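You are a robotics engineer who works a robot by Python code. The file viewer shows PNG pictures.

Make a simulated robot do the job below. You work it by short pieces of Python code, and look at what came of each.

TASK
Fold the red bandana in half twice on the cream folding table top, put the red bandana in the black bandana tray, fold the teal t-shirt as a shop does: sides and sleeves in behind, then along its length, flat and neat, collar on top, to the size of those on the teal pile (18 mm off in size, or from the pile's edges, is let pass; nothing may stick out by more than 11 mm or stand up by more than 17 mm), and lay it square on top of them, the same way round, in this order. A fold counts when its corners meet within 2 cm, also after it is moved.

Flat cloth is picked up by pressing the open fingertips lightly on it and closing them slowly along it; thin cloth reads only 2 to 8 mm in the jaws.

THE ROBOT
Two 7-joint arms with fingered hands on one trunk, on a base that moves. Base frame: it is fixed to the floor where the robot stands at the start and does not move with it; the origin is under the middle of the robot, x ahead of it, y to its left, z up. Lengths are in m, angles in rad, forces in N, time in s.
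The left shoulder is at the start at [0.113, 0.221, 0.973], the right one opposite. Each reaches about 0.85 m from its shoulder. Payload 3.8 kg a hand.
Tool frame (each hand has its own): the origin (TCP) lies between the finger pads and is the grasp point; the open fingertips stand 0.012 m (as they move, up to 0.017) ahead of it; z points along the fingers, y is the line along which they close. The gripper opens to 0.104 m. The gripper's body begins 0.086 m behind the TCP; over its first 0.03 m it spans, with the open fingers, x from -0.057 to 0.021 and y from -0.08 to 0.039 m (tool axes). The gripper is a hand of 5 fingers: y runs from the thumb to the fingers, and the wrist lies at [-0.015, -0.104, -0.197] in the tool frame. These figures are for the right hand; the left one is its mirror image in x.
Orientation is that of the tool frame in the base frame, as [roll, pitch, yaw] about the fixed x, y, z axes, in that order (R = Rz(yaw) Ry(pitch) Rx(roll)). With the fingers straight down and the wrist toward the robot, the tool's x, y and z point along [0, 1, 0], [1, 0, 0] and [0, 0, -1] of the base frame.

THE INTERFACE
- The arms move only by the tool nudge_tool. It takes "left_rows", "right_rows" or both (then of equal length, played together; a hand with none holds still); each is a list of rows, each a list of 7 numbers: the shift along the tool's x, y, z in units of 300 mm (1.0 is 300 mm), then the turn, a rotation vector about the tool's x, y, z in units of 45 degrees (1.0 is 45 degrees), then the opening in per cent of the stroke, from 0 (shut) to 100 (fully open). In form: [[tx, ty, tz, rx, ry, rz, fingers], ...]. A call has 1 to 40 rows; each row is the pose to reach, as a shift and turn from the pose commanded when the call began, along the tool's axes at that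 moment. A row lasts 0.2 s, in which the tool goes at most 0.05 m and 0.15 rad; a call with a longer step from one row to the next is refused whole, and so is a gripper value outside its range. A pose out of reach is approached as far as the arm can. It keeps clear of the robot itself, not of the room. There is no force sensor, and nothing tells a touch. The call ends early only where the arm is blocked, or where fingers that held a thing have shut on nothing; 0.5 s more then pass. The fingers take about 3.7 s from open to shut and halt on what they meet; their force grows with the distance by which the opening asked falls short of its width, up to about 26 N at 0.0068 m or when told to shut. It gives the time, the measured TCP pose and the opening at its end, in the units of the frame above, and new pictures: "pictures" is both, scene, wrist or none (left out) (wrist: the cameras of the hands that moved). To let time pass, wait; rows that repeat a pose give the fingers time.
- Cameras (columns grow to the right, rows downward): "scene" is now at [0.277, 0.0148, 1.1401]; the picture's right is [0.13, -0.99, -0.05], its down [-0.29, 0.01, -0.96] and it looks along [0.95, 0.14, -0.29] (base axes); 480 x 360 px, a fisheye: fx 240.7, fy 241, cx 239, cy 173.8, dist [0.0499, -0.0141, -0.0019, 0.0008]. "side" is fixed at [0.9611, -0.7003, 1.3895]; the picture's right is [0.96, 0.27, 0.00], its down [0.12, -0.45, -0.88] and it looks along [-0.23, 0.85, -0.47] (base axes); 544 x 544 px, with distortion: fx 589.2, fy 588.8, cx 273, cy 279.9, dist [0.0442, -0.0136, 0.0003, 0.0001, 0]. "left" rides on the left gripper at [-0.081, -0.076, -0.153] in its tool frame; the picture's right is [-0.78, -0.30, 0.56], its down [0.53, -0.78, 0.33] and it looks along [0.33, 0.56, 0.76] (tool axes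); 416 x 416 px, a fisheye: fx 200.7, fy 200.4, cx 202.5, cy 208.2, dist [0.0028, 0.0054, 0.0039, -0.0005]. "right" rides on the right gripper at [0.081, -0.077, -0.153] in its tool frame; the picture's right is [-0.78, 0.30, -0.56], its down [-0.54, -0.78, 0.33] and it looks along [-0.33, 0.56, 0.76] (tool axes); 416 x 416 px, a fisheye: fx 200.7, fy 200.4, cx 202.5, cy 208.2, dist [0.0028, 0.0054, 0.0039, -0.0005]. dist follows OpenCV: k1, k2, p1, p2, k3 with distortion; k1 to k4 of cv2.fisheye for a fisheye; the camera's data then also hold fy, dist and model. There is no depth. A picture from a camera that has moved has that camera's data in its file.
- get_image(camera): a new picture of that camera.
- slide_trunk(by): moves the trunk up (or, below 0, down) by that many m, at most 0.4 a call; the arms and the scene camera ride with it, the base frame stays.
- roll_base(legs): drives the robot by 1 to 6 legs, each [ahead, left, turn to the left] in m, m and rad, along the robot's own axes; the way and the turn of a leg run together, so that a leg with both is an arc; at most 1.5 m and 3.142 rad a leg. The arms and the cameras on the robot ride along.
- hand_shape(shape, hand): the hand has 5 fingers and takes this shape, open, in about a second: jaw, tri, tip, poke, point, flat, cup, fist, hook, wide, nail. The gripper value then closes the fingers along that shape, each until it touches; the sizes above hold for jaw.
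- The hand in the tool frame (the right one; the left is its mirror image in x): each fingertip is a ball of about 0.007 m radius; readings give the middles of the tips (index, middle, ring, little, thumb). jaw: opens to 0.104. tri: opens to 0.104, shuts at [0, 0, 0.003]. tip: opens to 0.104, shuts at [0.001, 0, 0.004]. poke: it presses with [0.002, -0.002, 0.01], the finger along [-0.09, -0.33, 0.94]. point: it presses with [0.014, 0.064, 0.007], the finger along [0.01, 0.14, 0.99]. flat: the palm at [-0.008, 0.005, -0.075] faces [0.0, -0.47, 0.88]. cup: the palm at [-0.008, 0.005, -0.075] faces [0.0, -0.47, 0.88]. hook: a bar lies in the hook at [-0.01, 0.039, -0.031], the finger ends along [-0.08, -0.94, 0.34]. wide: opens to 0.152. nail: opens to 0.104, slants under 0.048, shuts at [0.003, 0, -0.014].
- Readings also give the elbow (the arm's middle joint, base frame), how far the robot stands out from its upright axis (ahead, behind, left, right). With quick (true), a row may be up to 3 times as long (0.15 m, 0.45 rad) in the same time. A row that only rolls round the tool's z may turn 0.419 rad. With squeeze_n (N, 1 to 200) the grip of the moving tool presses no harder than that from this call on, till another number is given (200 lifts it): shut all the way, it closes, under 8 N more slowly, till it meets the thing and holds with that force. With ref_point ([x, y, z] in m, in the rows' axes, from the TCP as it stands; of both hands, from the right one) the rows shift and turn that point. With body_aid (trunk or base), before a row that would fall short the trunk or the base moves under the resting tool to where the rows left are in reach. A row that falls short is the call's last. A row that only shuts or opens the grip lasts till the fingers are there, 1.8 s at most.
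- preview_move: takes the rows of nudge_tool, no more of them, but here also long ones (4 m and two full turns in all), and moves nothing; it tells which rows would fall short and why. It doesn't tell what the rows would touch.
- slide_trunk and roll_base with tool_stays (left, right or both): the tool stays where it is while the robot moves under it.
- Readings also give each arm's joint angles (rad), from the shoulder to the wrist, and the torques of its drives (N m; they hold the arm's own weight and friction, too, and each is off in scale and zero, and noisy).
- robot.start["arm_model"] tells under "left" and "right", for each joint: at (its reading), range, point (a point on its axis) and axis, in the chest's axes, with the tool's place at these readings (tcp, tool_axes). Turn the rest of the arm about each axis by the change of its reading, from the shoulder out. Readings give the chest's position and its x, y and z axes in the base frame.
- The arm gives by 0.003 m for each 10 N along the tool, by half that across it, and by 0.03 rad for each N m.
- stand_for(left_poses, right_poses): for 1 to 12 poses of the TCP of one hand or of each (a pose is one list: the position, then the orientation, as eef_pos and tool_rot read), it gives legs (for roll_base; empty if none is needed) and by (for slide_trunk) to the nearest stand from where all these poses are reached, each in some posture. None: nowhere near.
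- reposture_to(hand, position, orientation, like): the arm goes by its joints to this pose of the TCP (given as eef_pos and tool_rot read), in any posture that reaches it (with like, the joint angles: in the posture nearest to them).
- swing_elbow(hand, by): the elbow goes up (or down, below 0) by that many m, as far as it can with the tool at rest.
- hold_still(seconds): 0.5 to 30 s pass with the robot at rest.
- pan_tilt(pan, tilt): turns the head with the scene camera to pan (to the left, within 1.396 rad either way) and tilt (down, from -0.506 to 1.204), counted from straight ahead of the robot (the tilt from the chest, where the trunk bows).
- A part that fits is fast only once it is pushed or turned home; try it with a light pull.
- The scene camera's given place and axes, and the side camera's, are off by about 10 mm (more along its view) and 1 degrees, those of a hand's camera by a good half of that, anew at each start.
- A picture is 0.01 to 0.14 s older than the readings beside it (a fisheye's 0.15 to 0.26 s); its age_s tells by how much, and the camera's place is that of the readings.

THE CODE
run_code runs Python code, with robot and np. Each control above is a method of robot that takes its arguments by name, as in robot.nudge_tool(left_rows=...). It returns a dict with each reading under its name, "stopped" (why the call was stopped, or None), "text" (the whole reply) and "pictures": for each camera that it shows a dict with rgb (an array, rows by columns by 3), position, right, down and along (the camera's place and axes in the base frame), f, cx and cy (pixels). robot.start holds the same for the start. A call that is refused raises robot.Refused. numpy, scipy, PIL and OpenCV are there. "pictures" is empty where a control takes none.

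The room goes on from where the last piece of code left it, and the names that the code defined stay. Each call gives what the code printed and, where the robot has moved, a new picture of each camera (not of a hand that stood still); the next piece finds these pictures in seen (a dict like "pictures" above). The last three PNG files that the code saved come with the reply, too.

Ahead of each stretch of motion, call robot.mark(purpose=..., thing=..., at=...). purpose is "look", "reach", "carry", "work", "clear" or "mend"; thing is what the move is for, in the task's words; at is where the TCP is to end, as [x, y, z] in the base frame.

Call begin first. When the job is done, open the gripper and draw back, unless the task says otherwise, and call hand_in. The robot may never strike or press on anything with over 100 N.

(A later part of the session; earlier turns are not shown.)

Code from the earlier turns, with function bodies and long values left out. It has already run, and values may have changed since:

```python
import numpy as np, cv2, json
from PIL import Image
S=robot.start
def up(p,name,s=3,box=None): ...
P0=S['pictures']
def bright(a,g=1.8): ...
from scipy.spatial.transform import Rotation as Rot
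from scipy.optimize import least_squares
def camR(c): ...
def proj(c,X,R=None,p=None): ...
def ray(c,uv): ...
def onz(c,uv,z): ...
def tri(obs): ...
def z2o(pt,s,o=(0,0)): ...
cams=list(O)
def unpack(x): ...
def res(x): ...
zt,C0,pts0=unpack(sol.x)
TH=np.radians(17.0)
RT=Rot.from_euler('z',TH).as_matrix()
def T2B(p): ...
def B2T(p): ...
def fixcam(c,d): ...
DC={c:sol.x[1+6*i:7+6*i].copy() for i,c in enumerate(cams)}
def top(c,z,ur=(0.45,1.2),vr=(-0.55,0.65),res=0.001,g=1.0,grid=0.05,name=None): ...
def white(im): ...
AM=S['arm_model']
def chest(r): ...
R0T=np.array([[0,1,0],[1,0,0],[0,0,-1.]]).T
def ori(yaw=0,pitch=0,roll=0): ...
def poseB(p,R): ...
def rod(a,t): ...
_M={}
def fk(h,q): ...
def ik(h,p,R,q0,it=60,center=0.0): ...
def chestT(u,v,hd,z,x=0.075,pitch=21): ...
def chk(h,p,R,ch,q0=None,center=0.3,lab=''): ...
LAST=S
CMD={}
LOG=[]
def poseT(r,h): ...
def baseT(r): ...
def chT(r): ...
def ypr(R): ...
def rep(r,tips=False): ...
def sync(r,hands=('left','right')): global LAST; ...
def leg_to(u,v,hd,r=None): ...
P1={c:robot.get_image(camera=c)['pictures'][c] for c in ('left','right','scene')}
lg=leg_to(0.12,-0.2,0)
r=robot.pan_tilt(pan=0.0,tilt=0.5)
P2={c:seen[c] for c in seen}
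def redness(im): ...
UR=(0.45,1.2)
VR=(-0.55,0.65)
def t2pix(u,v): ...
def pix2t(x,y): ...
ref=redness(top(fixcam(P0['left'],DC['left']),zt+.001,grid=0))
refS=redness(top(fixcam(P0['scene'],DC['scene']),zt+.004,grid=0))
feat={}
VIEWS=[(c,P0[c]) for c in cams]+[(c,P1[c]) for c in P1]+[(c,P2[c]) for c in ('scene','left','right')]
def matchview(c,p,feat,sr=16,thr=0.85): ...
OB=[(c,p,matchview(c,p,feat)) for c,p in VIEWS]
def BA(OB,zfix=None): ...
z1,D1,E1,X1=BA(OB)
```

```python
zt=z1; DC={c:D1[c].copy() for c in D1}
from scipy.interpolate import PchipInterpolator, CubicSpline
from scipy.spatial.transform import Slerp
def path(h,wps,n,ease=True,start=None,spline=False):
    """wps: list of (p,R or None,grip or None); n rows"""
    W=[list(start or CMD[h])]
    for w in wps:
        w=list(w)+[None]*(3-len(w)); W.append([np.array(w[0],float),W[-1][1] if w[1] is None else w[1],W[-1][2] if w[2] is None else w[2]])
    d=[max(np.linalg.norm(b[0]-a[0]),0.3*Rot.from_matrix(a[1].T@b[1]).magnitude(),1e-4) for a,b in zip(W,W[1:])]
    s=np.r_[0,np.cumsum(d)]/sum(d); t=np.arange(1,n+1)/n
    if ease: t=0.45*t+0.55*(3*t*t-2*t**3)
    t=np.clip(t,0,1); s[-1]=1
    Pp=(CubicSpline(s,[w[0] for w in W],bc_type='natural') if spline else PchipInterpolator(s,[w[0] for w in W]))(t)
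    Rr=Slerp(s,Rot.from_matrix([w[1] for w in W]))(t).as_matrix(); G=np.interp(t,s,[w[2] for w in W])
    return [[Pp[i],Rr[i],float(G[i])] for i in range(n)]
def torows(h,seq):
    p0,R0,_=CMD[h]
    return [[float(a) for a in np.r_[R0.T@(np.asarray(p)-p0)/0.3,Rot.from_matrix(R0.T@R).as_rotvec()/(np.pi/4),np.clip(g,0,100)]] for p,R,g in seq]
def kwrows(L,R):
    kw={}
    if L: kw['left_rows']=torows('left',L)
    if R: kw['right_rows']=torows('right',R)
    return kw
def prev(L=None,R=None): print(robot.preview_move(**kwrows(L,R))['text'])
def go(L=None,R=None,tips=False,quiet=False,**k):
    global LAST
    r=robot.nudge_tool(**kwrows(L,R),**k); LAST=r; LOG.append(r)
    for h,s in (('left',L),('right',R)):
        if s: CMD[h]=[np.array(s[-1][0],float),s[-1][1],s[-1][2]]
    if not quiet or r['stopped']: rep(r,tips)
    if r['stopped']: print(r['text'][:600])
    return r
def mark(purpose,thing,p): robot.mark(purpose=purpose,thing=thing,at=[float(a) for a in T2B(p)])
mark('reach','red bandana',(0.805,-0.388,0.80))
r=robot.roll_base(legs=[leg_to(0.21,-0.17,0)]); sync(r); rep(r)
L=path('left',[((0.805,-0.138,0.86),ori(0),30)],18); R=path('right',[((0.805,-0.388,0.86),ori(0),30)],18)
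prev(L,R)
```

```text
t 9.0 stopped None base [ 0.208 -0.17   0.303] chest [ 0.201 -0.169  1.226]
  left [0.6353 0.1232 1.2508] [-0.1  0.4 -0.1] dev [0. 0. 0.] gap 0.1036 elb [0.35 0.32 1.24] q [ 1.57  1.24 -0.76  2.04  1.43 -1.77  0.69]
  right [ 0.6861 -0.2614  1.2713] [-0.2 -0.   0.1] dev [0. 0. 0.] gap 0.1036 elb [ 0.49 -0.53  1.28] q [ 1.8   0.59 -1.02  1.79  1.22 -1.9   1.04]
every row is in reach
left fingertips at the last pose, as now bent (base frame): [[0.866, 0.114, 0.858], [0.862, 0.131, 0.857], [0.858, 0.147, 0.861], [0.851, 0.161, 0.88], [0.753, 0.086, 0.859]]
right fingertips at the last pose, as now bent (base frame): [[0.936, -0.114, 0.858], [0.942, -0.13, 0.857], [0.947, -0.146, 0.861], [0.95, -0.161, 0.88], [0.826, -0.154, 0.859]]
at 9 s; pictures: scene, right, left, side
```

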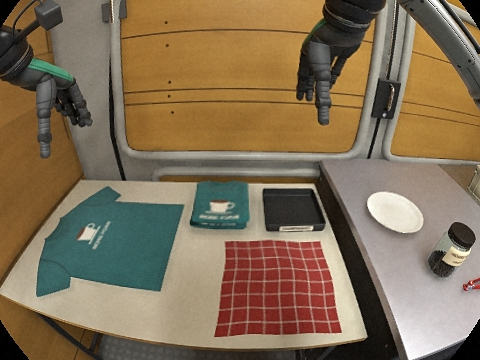

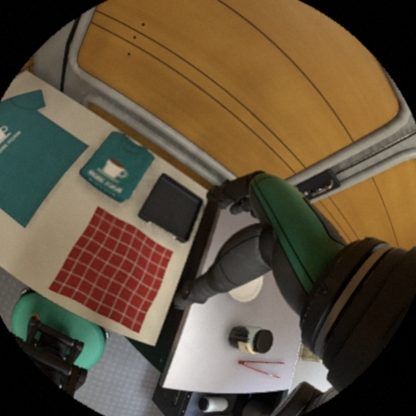

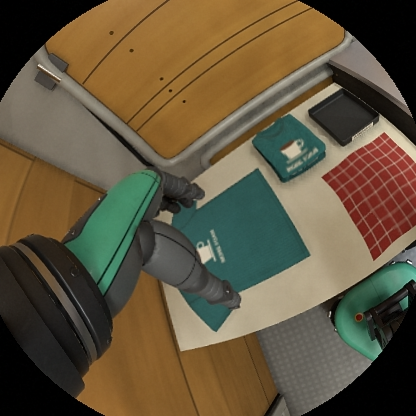

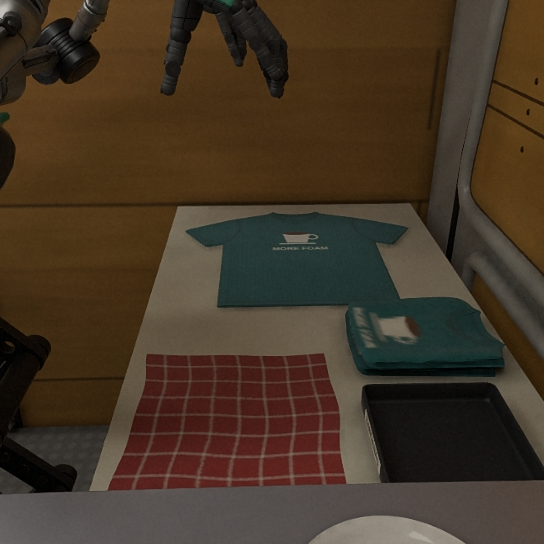

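```python
P3=dict(seen)
r=go(L,R,tips=True,pictures='both')
P4=r['pictures']
```

```text
t 13.3 stopped None base [ 0.208 -0.17   0.303] chest [ 0.199 -0.17   1.226]
  left [ 0.8038 -0.1382  0.8599] [ 0.2  0.1 -0.2] dev [-1.2 -0.2 -0.1] gap 0.0297 elb [0.49 0.13 1.09] q [ 1.12  0.36 -1.33  1.36  0.52 -1.16  1.09]
    tips [[-0.0062, 0.022, 0.0042], [0.0116, 0.023, 0.0037], [0.027, 0.023, 0.0004], [0.0435, 0.0264, -0.0118], [-0.0004, -0.0208, 0.0032]] tq [11.82, -0.75, 6.17, 3.03, -0.66, 0.39, 0.08]
  right [ 0.8041 -0.3884  0.8604] [-0.2  0.1 -0.1] dev [-0.9 -0.4  0.4] gap 0.0304 elb [ 0.44 -0.59  1.13] q [ 1.16  0.83 -1.39  1.53  0.75 -0.92  0.92]
    tips [[0.0055, 0.0231, 0.0047], [-0.0108, 0.0229, 0.0049], [-0.027, 0.024, 0.0006], [-0.0428, 0.0258, -0.0122], [-0.0004, -0.0226, 0.0035]] tq [16.4, 4.01, 8.72, 2.05, -0.36, 0.75, 0.02]
at 13 s; pictures: scene, right, left, side
```

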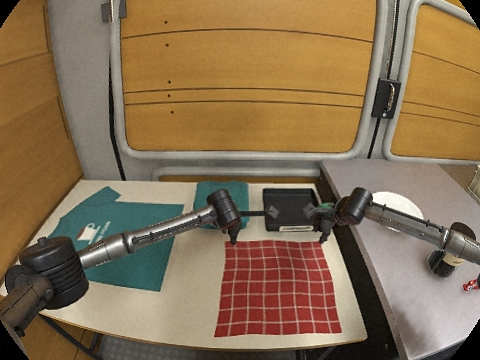

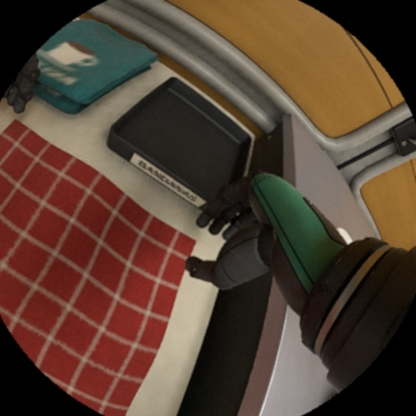

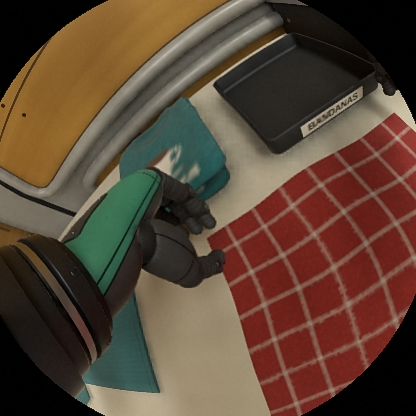

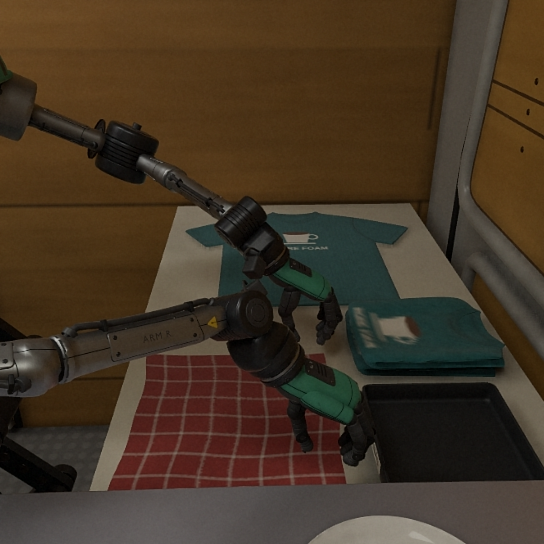

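```python
VIEWS+= [(c,P3[c]) for c in ('scene','left','right')]+[(c,P4[c]) for c in ('left','right')]
OB=[(c,p,matchview(c,p,feat)) for c,p in VIEWS]
print([(c,len(o)) for c,p,o in OB])
z1,D1,E1,X1=BA(OB); print(E1[-2:].round(4))
for n in list(X1)[:4]: print(n,B2T(X1[n]).round(4))
zt=z1; DC={c:D1[c].copy() for c in D1}
def tipsT(r,h):
    p,R=poseT(r,h); return p+np.array(r[h+'_fingertips'])@R.T
def drawtips(c,p,r,s=3,box=None,g=1.5,hands=('left','right')):
    fc=fixcam(p,DC[c]); im=bright(p['rgb'],g); box=box or (0,0,im.shape[1],im.shape[0])
    im=cv2.resize(im[box[1]:box[3],box[0]:box[2]],None,fx=s,fy=s,interpolation=cv2.INTER_CUBIC)
    for h in hands:
        for q in proj(fc,tipsT(r,h)@RT.T): cv2.circle(im,(int((q[0]-box[0]+.5)*s),int((q[1]-box[1]+.5)*s)),3,(255,255,0),-1)
    return im
Image.fromarray(np.hstack([drawtips('left',P4['left'],r,5,(140,160,280,320),2.2),drawtips('right',P4['right'],r,5,(140,160,280,320),2.2)])).save('a.png')
Image.fromarray(drawtips('side',P4['side'],r,6,(240,270,420,490),2.5)).save('b.png')
Image.fromarray(np.hstack([top(fixcam(P4[c],DC[c]),zt+.001,ur=(0.5,1.15),vr=(-0.5,0.05),g=1.5,res=0.0008) for c in('left','right')])).save('c.png')
```

```text
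[('scene', 21), ('side', 19), ('right', 15), ('left', 16), ('left', 16), ('right', 18), ('scene', 6), ('scene', 21), ('left', 16), ('right', 18), ('scene', 21), ('left', 15), ('right', 18), ('left', 7), ('right', 5)]
z 0.7970784233943413 0.0032315723584962082 cost 59.451927261113276 578
scene [-0.0081  0.0093 -0.0056 -0.0034 -0.01   -0.0094]
side [ 0.0057  0.0031  0.0086 -0.0012  0.0043  0.0017]
right [ 0.0032  0.0042 -0.0079 -0.0045 -0.0012  0.0096]
left [-0.0021  0.0008  0.0032 -0.0136 -0.0012  0.0017]
[[ 0.0005  0.0017 -0.0001 -0.004   0.0012  0.0128]
 [ 0.0001 -0.0011 -0.0001  0.0014 -0.0025  0.0006]]
bNL [ 0.5307 -0.1031  0.7981]
bFL [ 0.8336 -0.1108  0.7981]
bFR [ 0.8326 -0.4119  0.7981]
bNR [ 0.5288 -0.4037  0.7981]
Traceback (most recent call last):
  File "code14", line 17, in <module>
    Image.fromarray(drawtips('side',P4['side'],r,6,(240,270,420,490),2.5)).save('b.png')
                                    ~~^^^^^^^^
KeyError: 'side'
at 13 s; pictures: a.png
```

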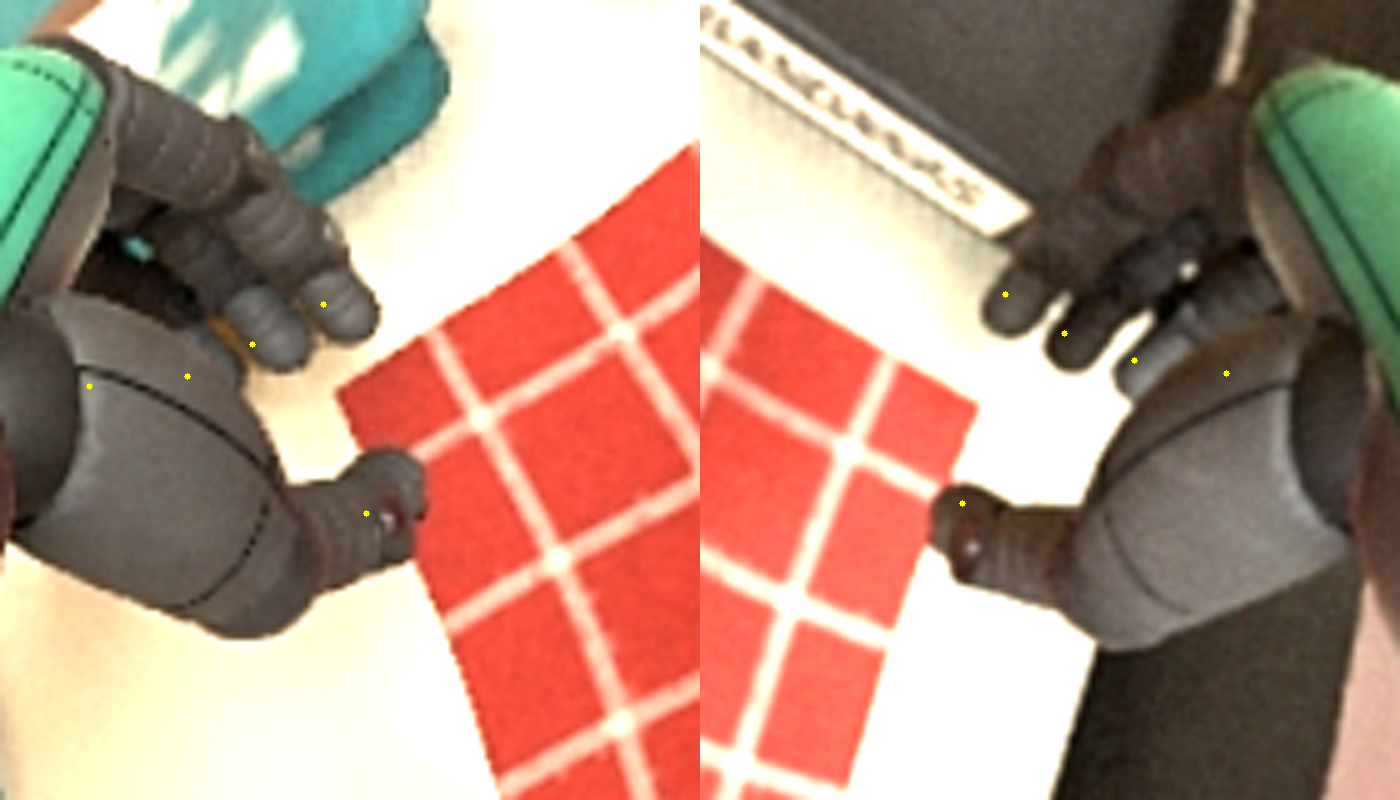

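```python
def snap(cs=('scene','left','right','side')):
    out={}
    for c in cs:
        rr=robot.get_image(camera=c); out[c]=rr['pictures'][c]
    return out
P4=snap()
Image.fromarray(np.hstack([drawtips('left',P4['left'],r,7,(165,190,255,290),1.6),drawtips('right',P4['right'],r,7,(165,190,255,290),1.9)])).save('a.png')
Image.fromarray(drawtips('side',P4['side'],r,6,(240,270,420,490),2.3)).save('b.png')
Image.fromarray(np.hstack([top(fixcam(P4[c],DC[c]),zt+.001,ur=(0.5,1.15),vr=(-0.5,0.05),g=1.3,res=0.0008) for c in('left','right')])).save('c.png')
```

```text
at 13 s; pictures: a.png, b.png, c.png
```

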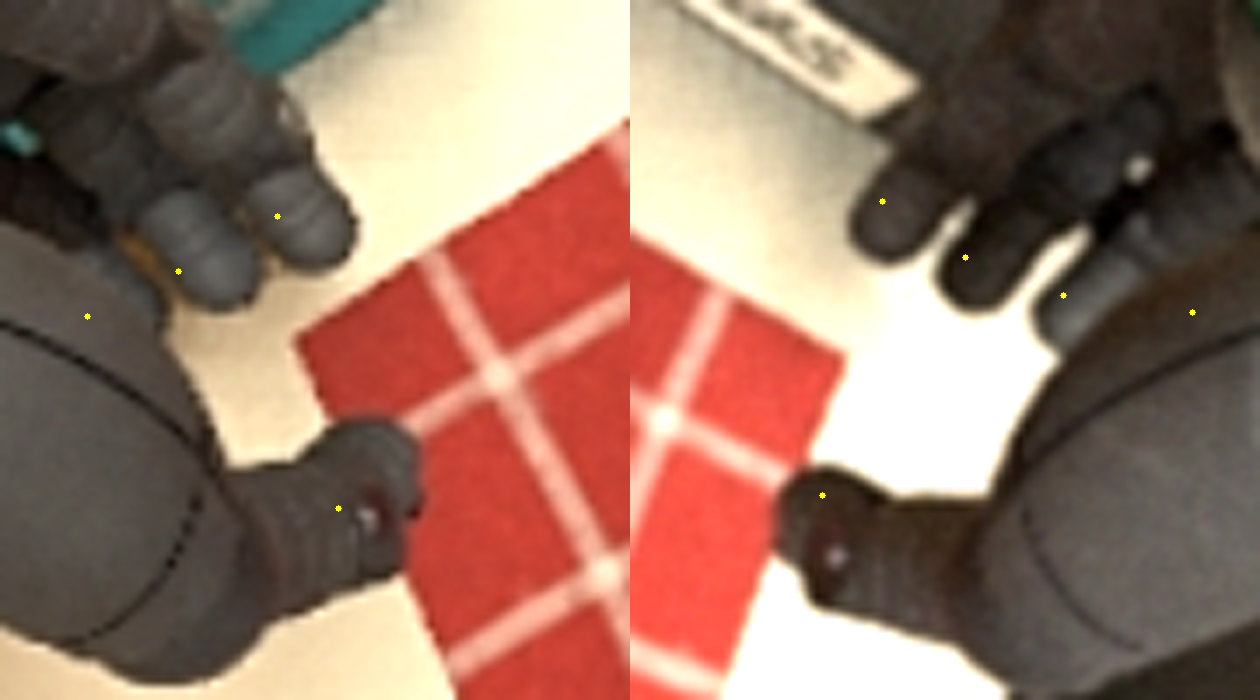

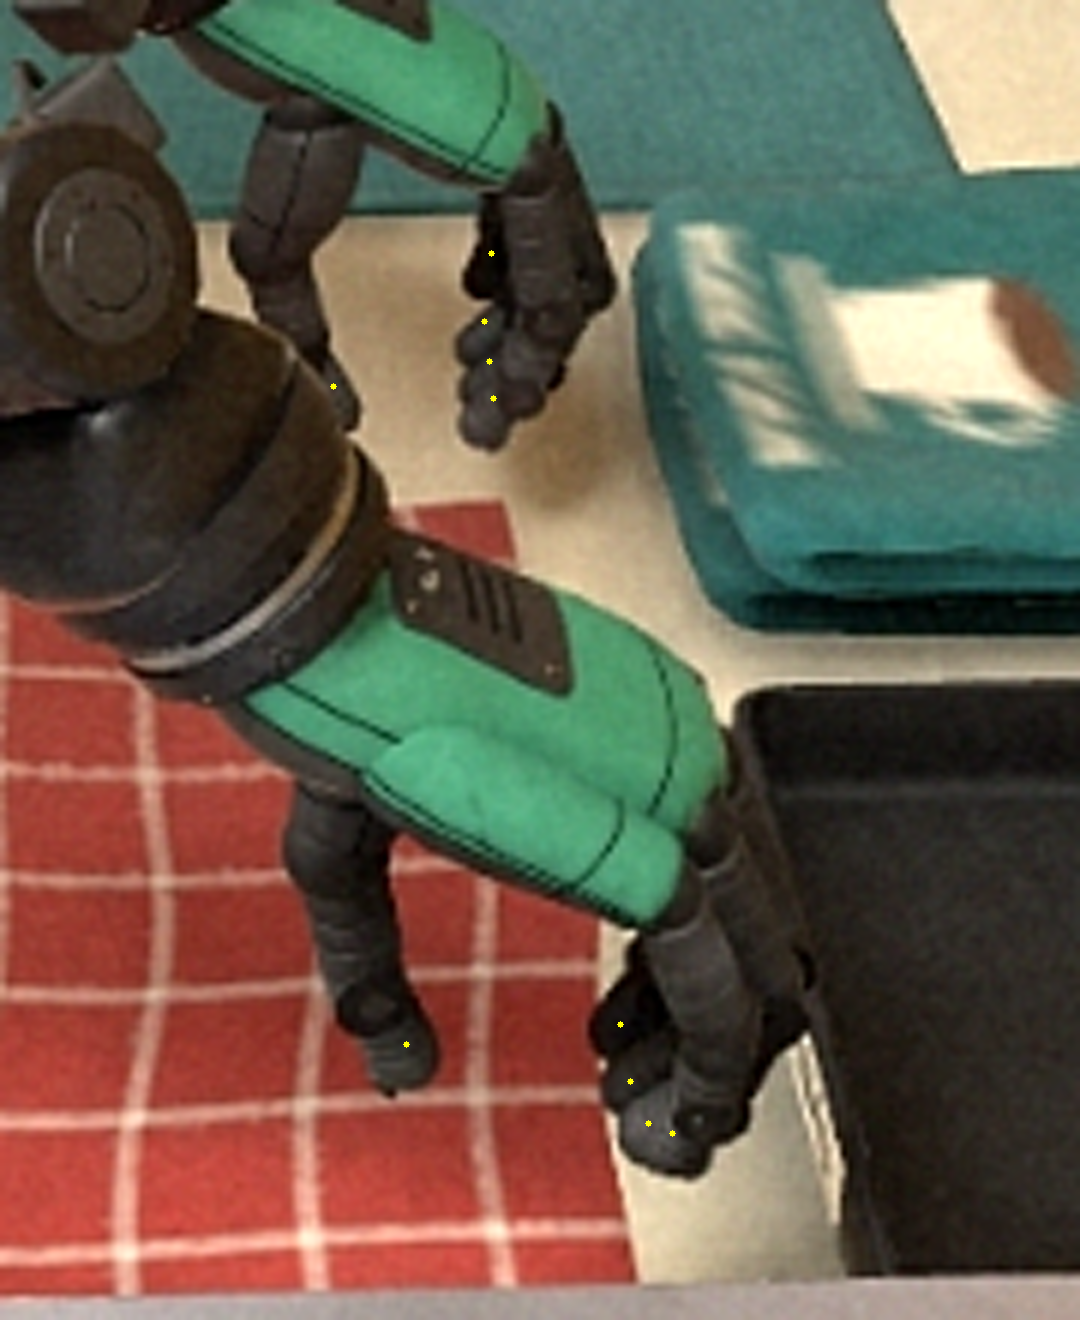

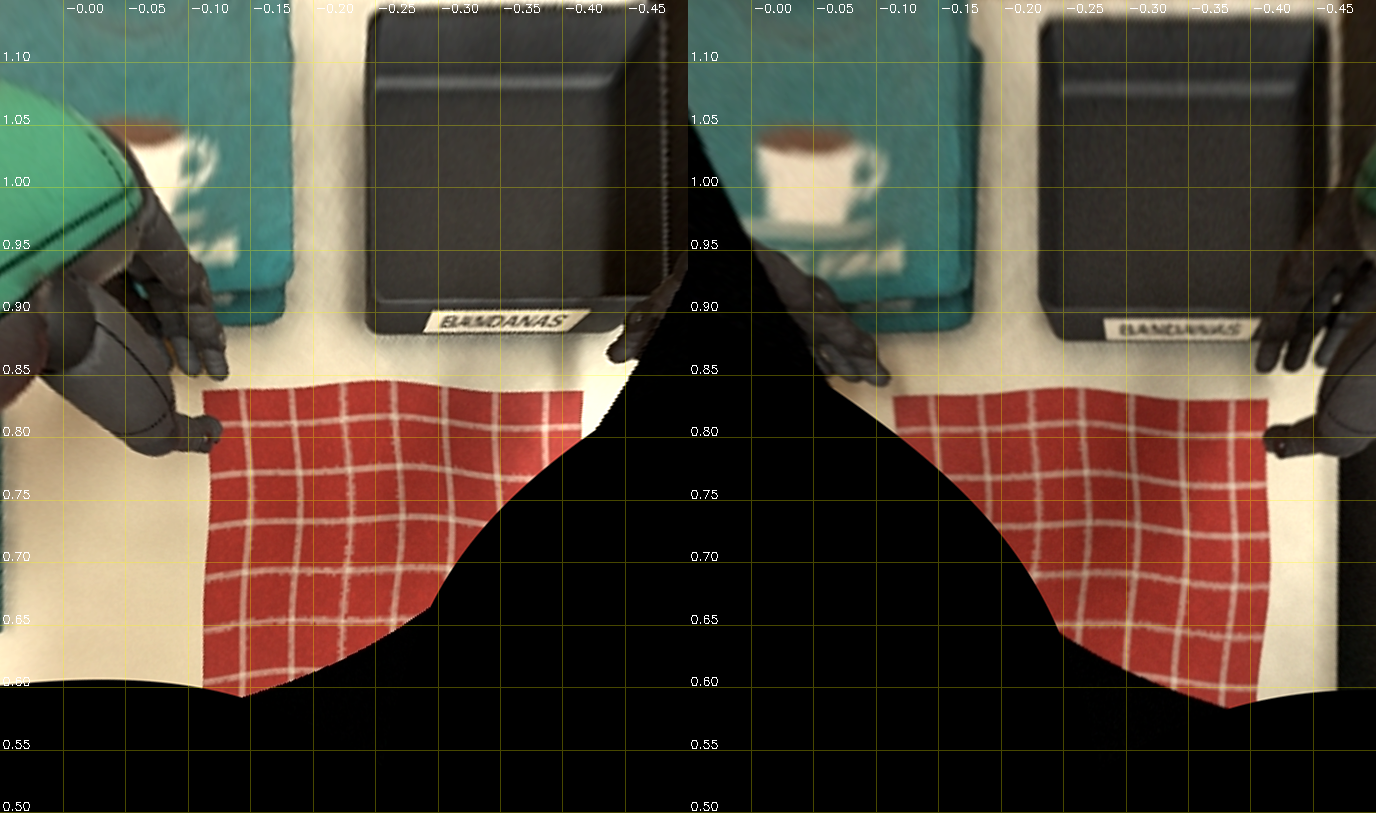

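```python
VIEWS=VIEWS[:-2]+[(c,P4[c]) for c in ('left','right')]
OB=[(c,p,matchview(c,p,feat)) for c,p in VIEWS]
tl=tipsT(r,'left')@RT.T; tr=tipsT(r,'right')@RT.T
TIPOB=[('left',P4['left'],tl[[0,1,4]],[z2o(a,7,(165,190)) for a in [(315,230),(221,270),(374,465)]],None),
('right',P4['right'],tr[[0,1,4]],[z2o(a,7,(165,190)) for a in [(261,226),(345,273),(196,513)]],None),
('side',P4['side'],tl[[0,1,2,4]],[z2o(a,6,(240,270)) for a in [(485,424),(482,385),(478,340),(340,408)]],-2),
('side',P4['side'],tr[[0,1,4]],[z2o(a,6,(240,270)) for a in [(614,1030),(630,1087),(408,1060)]],-1)]
def BA(OB,zfix=None):
    fn=list(feat); nv=len(OB)
    def un(x):
        z=x[0]; D={c:x[1+6*i:7+6*i] for i,c in enumerate(cams)}
        E=x[25:25+6*nv].reshape(nv,6); X=x[25+6*nv:].reshape(-1,2)
        return z,D,E,{n:T2B((*X[j],z+feat[n][2])) for j,n in enumerate(fn)}
    def rs(x):
        z,D,E,X=un(x); r=[]
        for k,(c,p,o) in enumerate(OB):
            fc=fixcam(p,D[c]+E[k])
            if o: r+=list(((proj(fc,[X[n] for n in o])-np.array(list(o.values())))/0.35).ravel())
            s=(1e-5,1e-5) if c=='side' else (0.001,0.002) if c=='scene' else (0.0025,0.005)
            r+=list(E[k,:3]/s[0])+list(E[k,3:]/s[1])
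        for c,p,Xt,uv,k in TIPOB:
            if k is not None:
                k=k%nv if k>=0 else 15+k
                Xt=Xt+camR(OB[k][1])@E[k,:3]+np.cross(camR(OB[k][1])@E[k,3:],Xt-OB[k][1]['position'])
            r+=list(((proj(fixcam(p,D[c]),Xt)-np.array(uv))/1.0).ravel())
        for c in cams:
            k=1 if c in('scene','side') else 0.7
            r+=list(D[c][:3]/(np.array([.006,.006,.01])*k))+list(D[c][3:]/(0.01*k))
        if zfix: r.append((z-zfix)/0.0005)
        return np.array(r)
    x0=np.r_[zt,np.concatenate([DC[c] for c in cams]),np.zeros(6*nv),np.concatenate([feat[n][0] for n in fn])]
    s=least_squares(rs,x0,loss='soft_l1',x_scale=0.001); z,D,E,X=un(s.x)
    print('z',z,np.sqrt(np.linalg.inv(s.jac.T@s.jac)[0,0]),'cost',s.cost,len(s.fun))
    for c in D: print(c,D[c].round(4))
    return z,D,E,X
z1,D1,E1,X1=BA(OB); print(E1[-2:].round(4))
for n in list(X1)[:4]: print(n,B2T(X1[n]).round(4))
zt=z1; DC={c:D1[c].copy() for c in D1}
for c in('left','right'):
    for n in ('bFL','bFR'):
        if n in OB[-2 if c=='left' else -1][2]: print(c,n,B2T(onz(fixcam(P4[c],DC[c]),OB[-2 if c=='left' else -1][2][n],zt+.001)).round(4))
```

```text
z 0.799534368861795 0.0017311568226063986 cost 65.57064023475293 602
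scene [-0.0108  0.0062 -0.0064 -0.0038 -0.011  -0.0094]
side [ 0.0061 -0.      0.0097 -0.0004  0.0046  0.0005]
right [ 0.0026  0.0013 -0.0096 -0.0035 -0.0023  0.0091]
left [-0.0072  0.0009  0.0012 -0.015  -0.0017  0.002 ]
[[ 0.0012  0.0013  0.0019 -0.0045  0.0026  0.0131]
 [ 0.0001 -0.0015 -0.0009  0.0015 -0.0019  0.0007]]
bNL [ 0.5315 -0.0999  0.8005]
bFL [ 0.8345 -0.1073  0.8005]
bFR [ 0.8336 -0.4085  0.8005]
bNR [ 0.5297 -0.4007  0.8005]
left bFL [ 0.8387 -0.1067  0.8005]
left bFR [ 0.84   -0.4137  0.8005]
right bFL [ 0.833  -0.1106  0.8005]
right bFR [ 0.8326 -0.41    0.8005]
at 13 s; pictures: none, as the robot has not moved
```

```python
def force(r,h,r0):
    cp,cR=chT(r); q=r[h+'_joint angles']; pp,RR,pts,ax=fk(h,q)
    J=np.cross(ax,pp-pts)@cR.T
    dt=np.array(r[h+'_joint torques'])-np.array(r0[h+'_joint torques'])
    return dt.round(2),(J[:,2]).round(2)
L=path('left',[((0.810,-0.131,0.83),),((0.810,-0.131,0.815),)],5); R=path('right',[((0.805,-0.386,0.83),),((0.805,-0.386,0.815),)],5)
ra=go(L,R,tips=True)
rb=go(path('left',[((0.810,-0.131,0.8105),)],2),path('right',[((0.805,-0.386,0.8105),)],2),tips=True)
for h in('left','right'): print(force(rb,h,ra))
```

```text
t 14.9 stopped None base [ 0.208 -0.17   0.303] chest [ 0.199 -0.17   1.226]
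  left [ 0.8094 -0.1323  0.8189] [-0.3  0.3 -0. ] dev [-0.6 -1.3  3.9] gap 0.0301 elb [0.48 0.12 1.08] q [ 1.08  0.34 -1.36  1.26  0.49 -1.06  1.09]
    tips [[-0.0062, 0.022, 0.0042], [0.0118, 0.021, 0.0036], [0.027, 0.023, 0.0004], [0.0435, 0.0264, -0.0118], [-0.0005, -0.0228, 0.0029]] tq [9.81, -1.09, 3.86, 1.89, 0.07, -0.03, -0.12]
  right [ 0.8037 -0.3866  0.8157] [-0.2  0.2 -0.2] dev [-1.3 -0.6  0.7] gap 0.0304 elb [ 0.44 -0.58  1.11] q [ 1.12  0.78 -1.44  1.44  0.69 -0.84  0.96]
    tips [[0.0055, 0.0231, 0.0047], [-0.0108, 0.0229, 0.0049], [-0.027, 0.024, 0.0006], [-0.0428, 0.0258, -0.0122], [-0.0004, -0.0226, 0.0035]] tq [16.67, 4.45, 8.79, 2.32, -0.27, 0.74, -0.03]
t 16.5 stopped None base [ 0.208 -0.17   0.303] chest [ 0.198 -0.17   1.226]
  left [ 0.8097 -0.1329  0.8186] [-0.3  0.5 -0. ] dev [-0.3 -1.9  8.1] gap 0.0316 elb [0.48 0.12 1.08] q [ 1.08  0.33 -1.36  1.25  0.49 -1.05  1.09]
    tips [[-0.0062, 0.022, 0.0042], [0.0115, 0.0229, 0.0041], [0.027, 0.023, 0.0004], [0.0435, 0.0264, -0.0118], [0.0002, -0.0242, 0.003]] tq [6.96, 0.14, 2.37, 1.33, 0.37, -0.08, -0.06]
  right [ 0.8041 -0.3868  0.8115] [-0.2  0.2 -0.2] dev [-0.9 -0.8  1. ] gap 0.0306 elb [ 0.44 -0.57  1.11] q [ 1.11  0.78 -1.44  1.42  0.68 -0.83  0.96]
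    tips [[0.0055, 0.0231, 0.0047], [-0.0108, 0.0229, 0.0049], [-0.027, 0.024, 0.0006], [-0.0428, 0.0258, -0.0122], [-0.0004, -0.0226, 0.0035]] tq [16.93, 3.31, 8.4, 1.93, -0.18, 0.8, -0.11]
(array([-2.85,  1.23, -1.49, -0.56,  0.3 , -0.05,  0.06]), array([ 0.57, -0.1 ,  0.33,  0.18, -0.07,  0.06,  0.01]))
(array([ 0.26, -1.14, -0.39, -0.39,  0.09,  0.06, -0.08]), array([ 0.57, -0.  ,  0.4 ,  0.11, -0.05,  0.07,  0.01]))
at 17 s; pictures: scene, right, left, side
```

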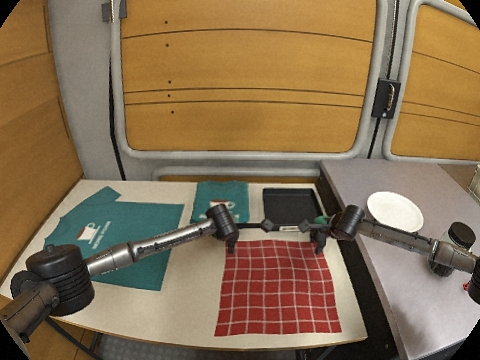

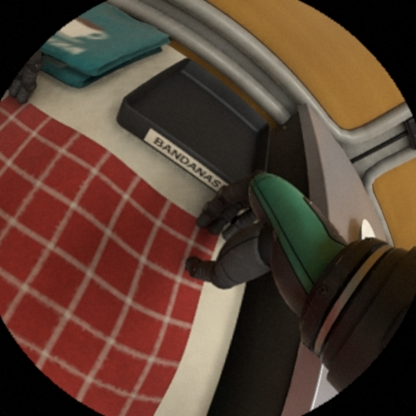

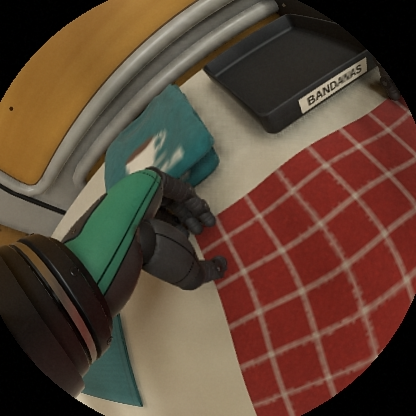

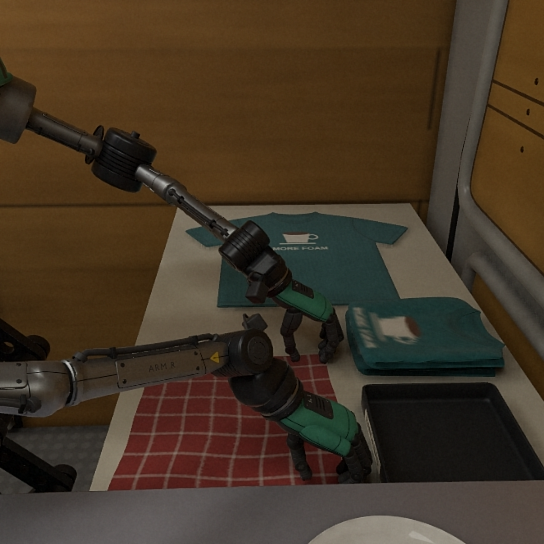

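```python
rc=go(path('left',[((0.810,-0.131,0.8155),)],2),path('right',[((0.805,-0.386,0.806),)],2),tips=True)
P5=snap(('left','right'))
Image.fromarray(np.hstack([drawtips('left',P5['left'],rc,5,(140,160,280,320),1.6),drawtips('right',P5['right'],rc,5,(140,160,280,320),1.8)])).save('a.png')
```

```text
t 17.4 stopped None base [ 0.208 -0.17   0.303] chest [ 0.198 -0.17   1.226]
  left [ 0.809  -0.132   0.8194] [-0.3  0.4  0. ] dev [-1.  -1.   3.9] gap 0.0281 elb [0.48 0.12 1.08] q [ 1.08  0.34 -1.36  1.26  0.49 -1.06  1.09]
    tips [[-0.0063, 0.0223, 0.005], [0.0115, 0.0229, 0.0041], [0.027, 0.023, 0.0004], [0.0435, 0.0264, -0.0118], [-0.0011, -0.0241, 0.004]] tq [9.49, -0.31, 4.29, 2.29, -0.17, 0.1, 0.0]
  right [ 0.8051 -0.3862  0.811 ] [-0.2  0.2 -0.1] dev [ 0.1 -0.2  5. ] gap 0.0313 elb [ 0.44 -0.57  1.11] q [ 1.11  0.77 -1.44  1.42  0.69 -0.83  0.96]
    tips [[0.0055, 0.0231, 0.0047], [-0.0108, 0.0229, 0.0049], [-0.027, 0.024, 0.0006], [-0.0428, 0.0258, -0.0122], [-0.0004, -0.0238, 0.0037]] tq [13.93, 3.02, 5.34, 1.11, -0.06, 0.51, -0.16]
at 17 s; pictures: scene, left, side, a.png
```

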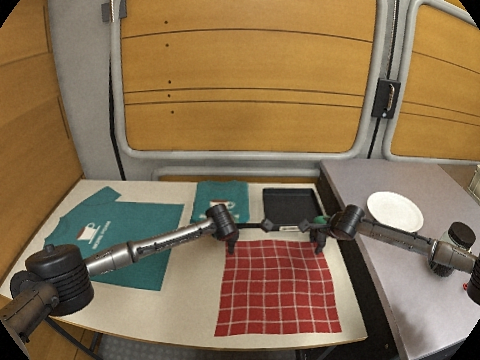

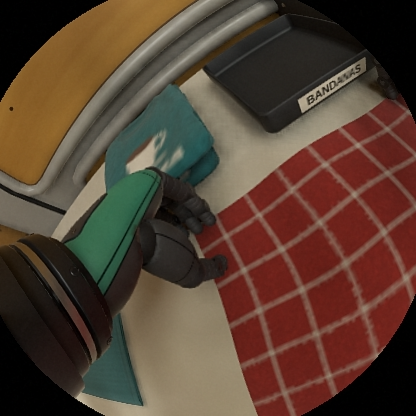

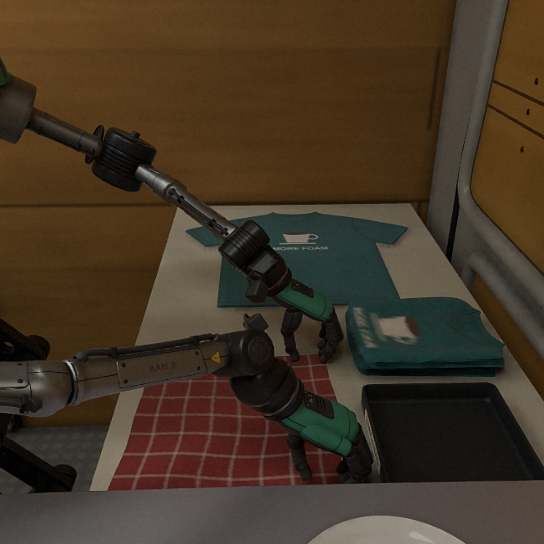

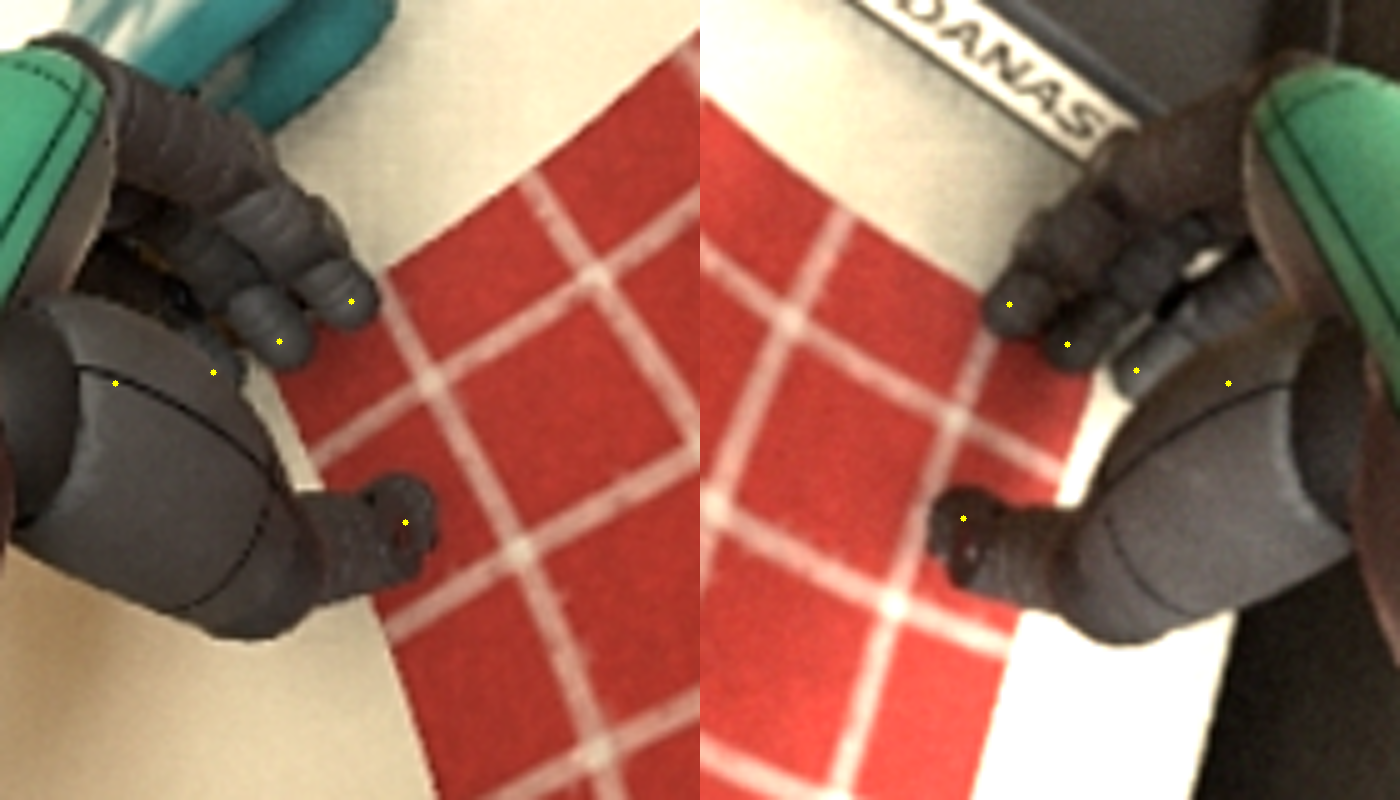

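```python
def closing(h,g0,n,dz=0.0):
    p,R,_=CMD[h]; return [[p+np.array([0,0,dz*(i+1)/n]),R,g0*(1-(i+1)/n)] for i in range(n)]+[[p+np.array([0,0,dz]),R,0.]]
rd=go(closing('left',30,7,0.0005),closing('right',30,7,0.0015),tips=True)
def look(name='a.png',box=(130,150,290,320),s=4.4):
    Q=snap(); 
    Image.fromarray(np.hstack([cv2.resize(bright(Q[c]['rgb'][box[1]:box[3],box[0]:box[2]],g),None,fx=s,fy=s,interpolation=cv2.INTER_CUBIC) for c,g in(('left',1.6),('right',1.8))])).save(name)
    return Q
Q=look(); up(bright(Q['side']['rgb'],2.0),'b.png',6,(240,300,420,500))
```

```text
t 20.0 stopped None base [ 0.208 -0.17   0.303] chest [ 0.198 -0.17   1.226]
  left [ 0.808  -0.1308  0.8185] [-0.3  0.1  0.1] dev [-2.   0.2  2.5] gap 0.0034 elb [0.48 0.12 1.08] q [ 1.08  0.34 -1.36  1.26  0.5  -1.06  1.09]
    tips [[-0.0084, 0.0068, 0.0027], [0.012, 0.0078, 0.0021], [0.0271, 0.0053, 0.0002], [0.0425, 0.0073, -0.0123], [0.0001, 0.0063, -0.003]] tq [10.69, -0.81, 4.75, 1.9, -0.38, 0.15, -0.03]
  right [ 0.8055 -0.3852  0.8113] [-0.1  0.4 -0. ] dev [0.5 0.8 3.8] gap 0.0 elb [ 0.44 -0.57  1.11] q [ 1.11  0.77 -1.44  1.42  0.68 -0.82  0.96]
    tips [[0.0057, 0.0065, 0.0044], [-0.0109, 0.0059, 0.0035], [-0.0271, 0.0006, 0.001], [-0.0431, 0.0018, -0.0126], [-0.0004, -0.0008, 0.0018]] tq [13.92, 4.1, 5.39, 0.85, -0.1, 0.11, -0.18]
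at 20 s; pictures: scene, right, left, side, a.png, b.png
```

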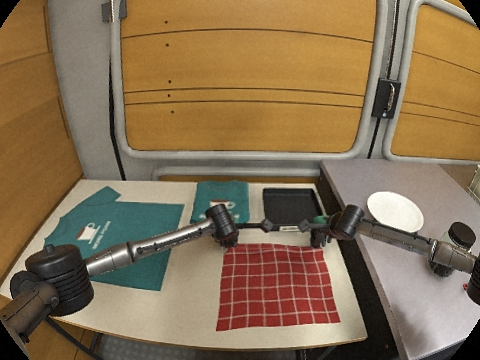

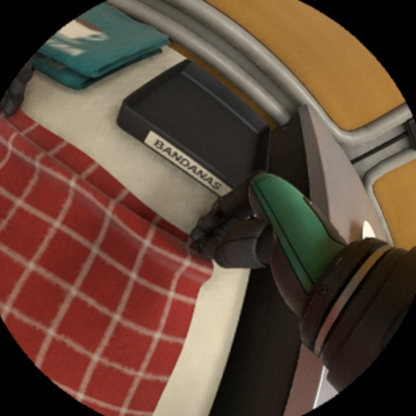

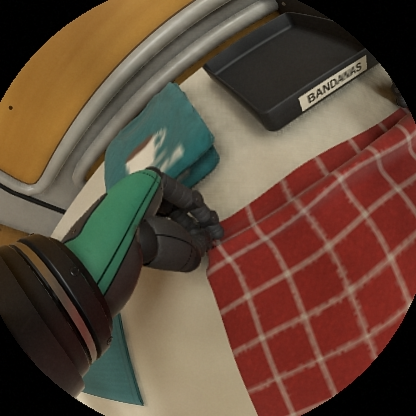

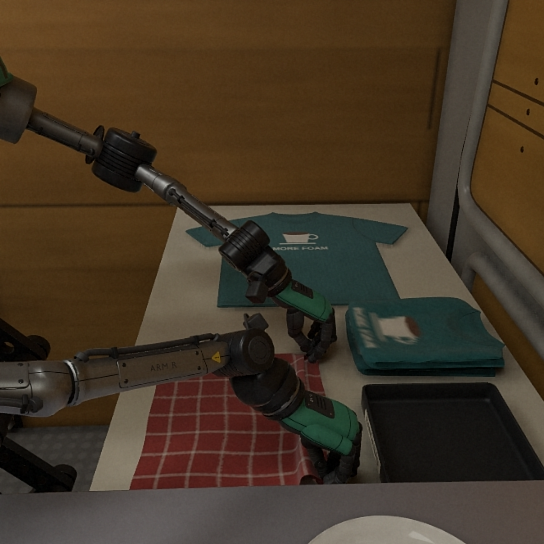

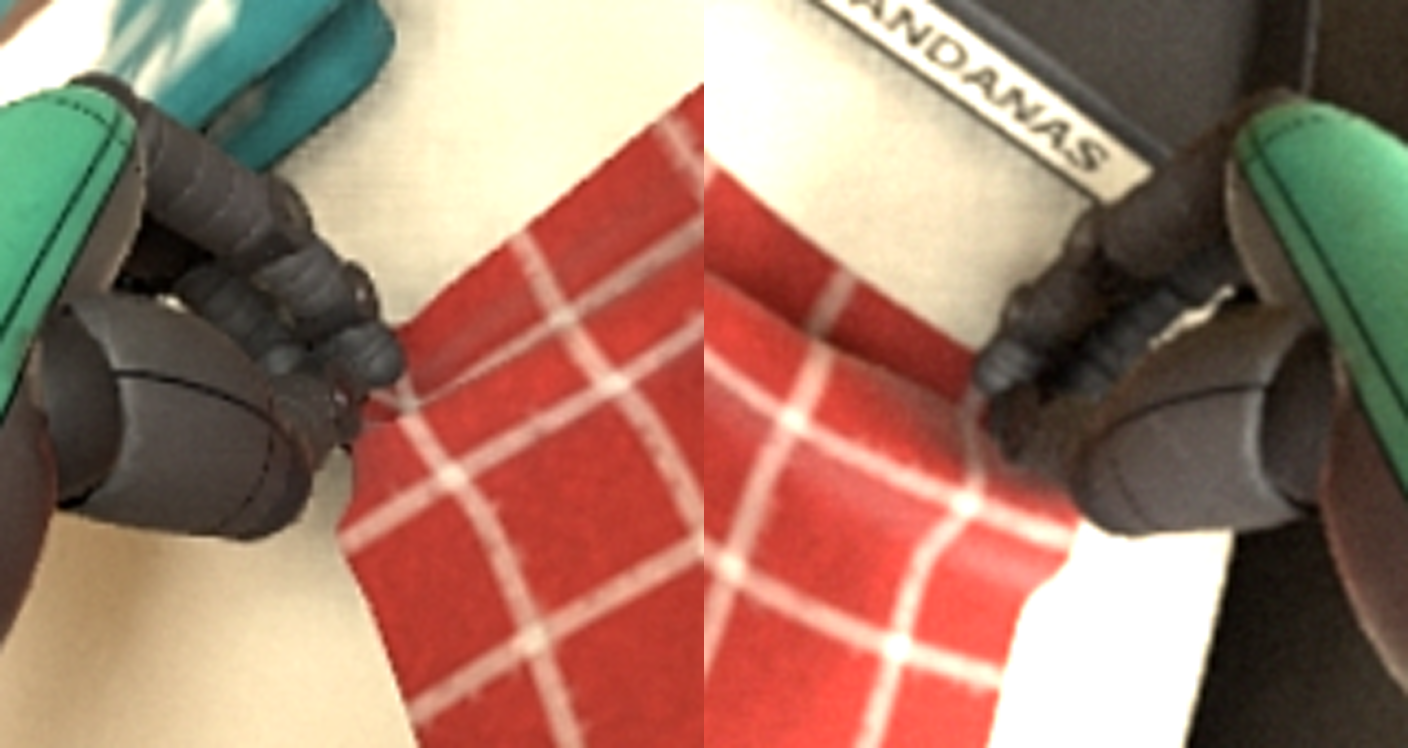

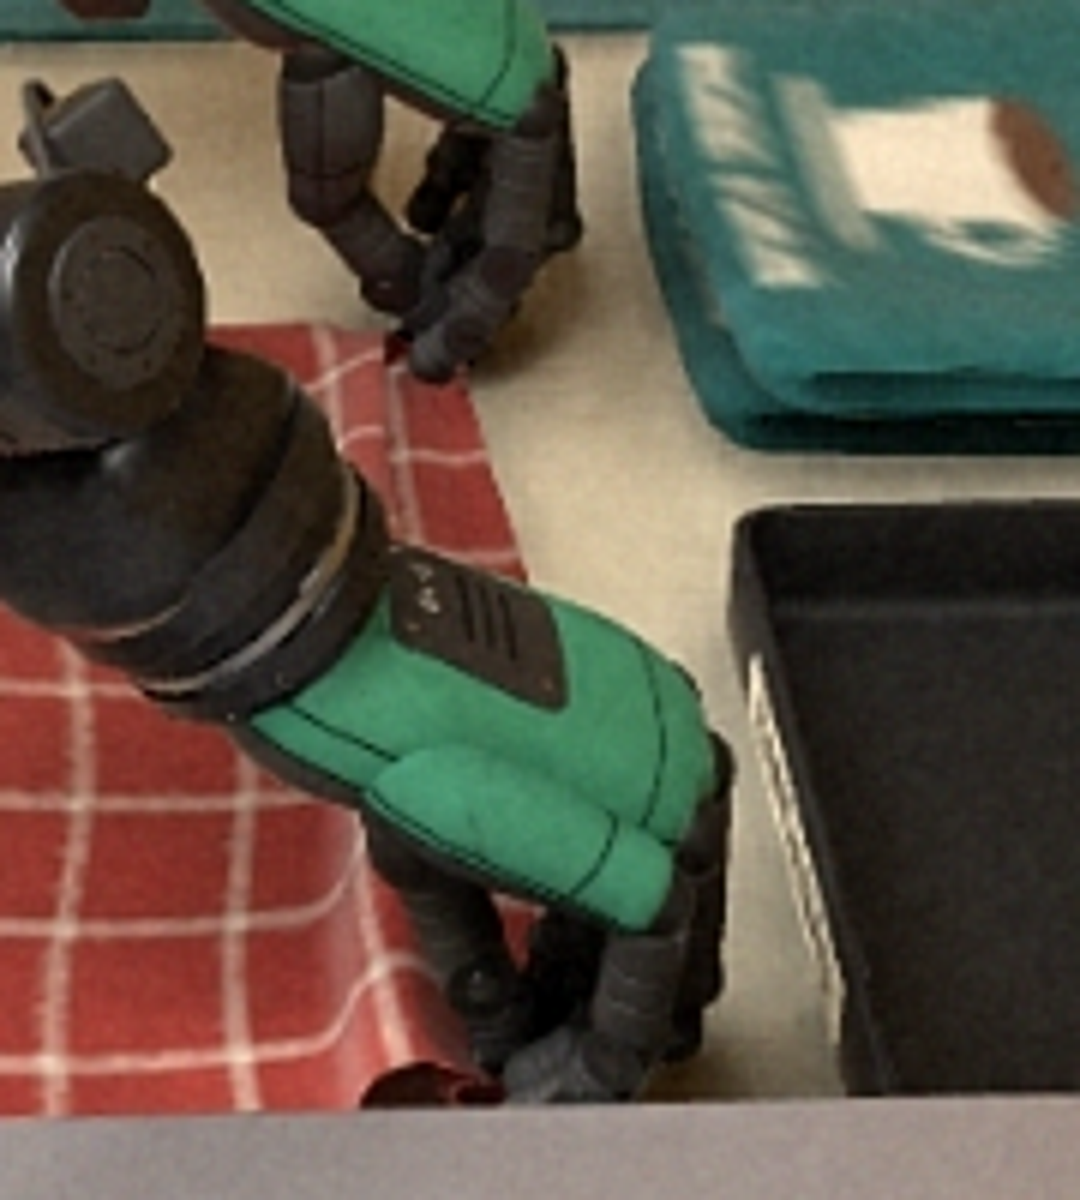

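```python
mark('mend','red bandana',(0.80,-0.386,0.835))
re=go(None,path('right',[((0.802,-0.386,0.835),)],3),tips=True)
Q=look(); up(bright(Q['side']['rgb'],2.0),'b.png',6,(240,300,420,500))
top(fixcam(Q['right'],DC['right']),zt+.001,ur=(0.6,0.9),vr=(-0.47,-0.1),g=1.3,res=0.0004,grid=0.02,name='c.png');
```

```text
t 21.7 stopped stopped in row 1 (right hand): the held thing left the tool; the commanded pose is now the measured one base [ 0.208 -0.17   0.303] chest [ 0.199 -0.17   1.226]
  left [ 0.809  -0.1317  0.818 ] [-0.3  0.   0.2] dev [-1.  -0.7  2. ] gap 0.0019 elb [0.48 0.12 1.08] q [ 1.08  0.34 -1.36  1.26  0.5  -1.06  1.09]
    tips [[-0.0051, 0.0049, 0.0034], [0.012, 0.0078, 0.0021], [0.0266, 0.0042, 0.0], [0.0433, 0.006, -0.0121], [0.0024, 0.007, -0.0036]] tq [11.44, -1.0, 5.65, 2.43, -0.45, 0.17, -0.02]
  right [ 0.8043 -0.3863  0.8144] [-0.2  0.2 -0.2] dev [  2.3  -0.3 -20.6] gap 0.0 elb [ 0.44 -0.58  1.11] q [ 1.11  0.78 -1.43  1.44  0.68 -0.84  0.96]
    tips [[0.0057, 0.002, 0.0034], [-0.0124, 0.0022, 0.0042], [-0.027, -0.0002, 0.0002], [-0.0431, 0.0007, -0.0123], [-0.0034, 0.0034, 0.0015]] tq [17.11, 4.03, 8.64, 1.95, -0.26, 0.78, -0.01]
time_s: 21.7
left_eef_pos: [0.8121, 0.1106, 0.818]
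left_tool_rot: [3.141, -0.004, 1.862]
left_finger_gap: 0.0019
left_shape: jaw
left_fingertips: [[-0.0051, 0.0049, 0.0034], [0.012, 0.0078, 0.0021], [0.0266, 0.0042, 0.0], [0.0433, 0.006, -0.0121], [0.0024, 0.007, -0.0036]]
left_joint angles: [1.082, 0.335, -1.36, 1.258, 0.497, -1.063, 1.087]
left_joint torques: [11.44, -1.0, 5.65, 2.43, -0.45, 0.17, -0.02]
left_elbow: [0.428, 0.257, 1.078]
right_eef_pos: [0.8821, -0.1343, 0.8144]
right_tool_rot: [3.138, 0.003, 1.864]
right_finger_gap: 0.0
right_shape: jaw
right_fingertips: [[0.0057, 0.002, 0.0
at 22 s; pictures: scene, side, a.png, b.png, c.png
```

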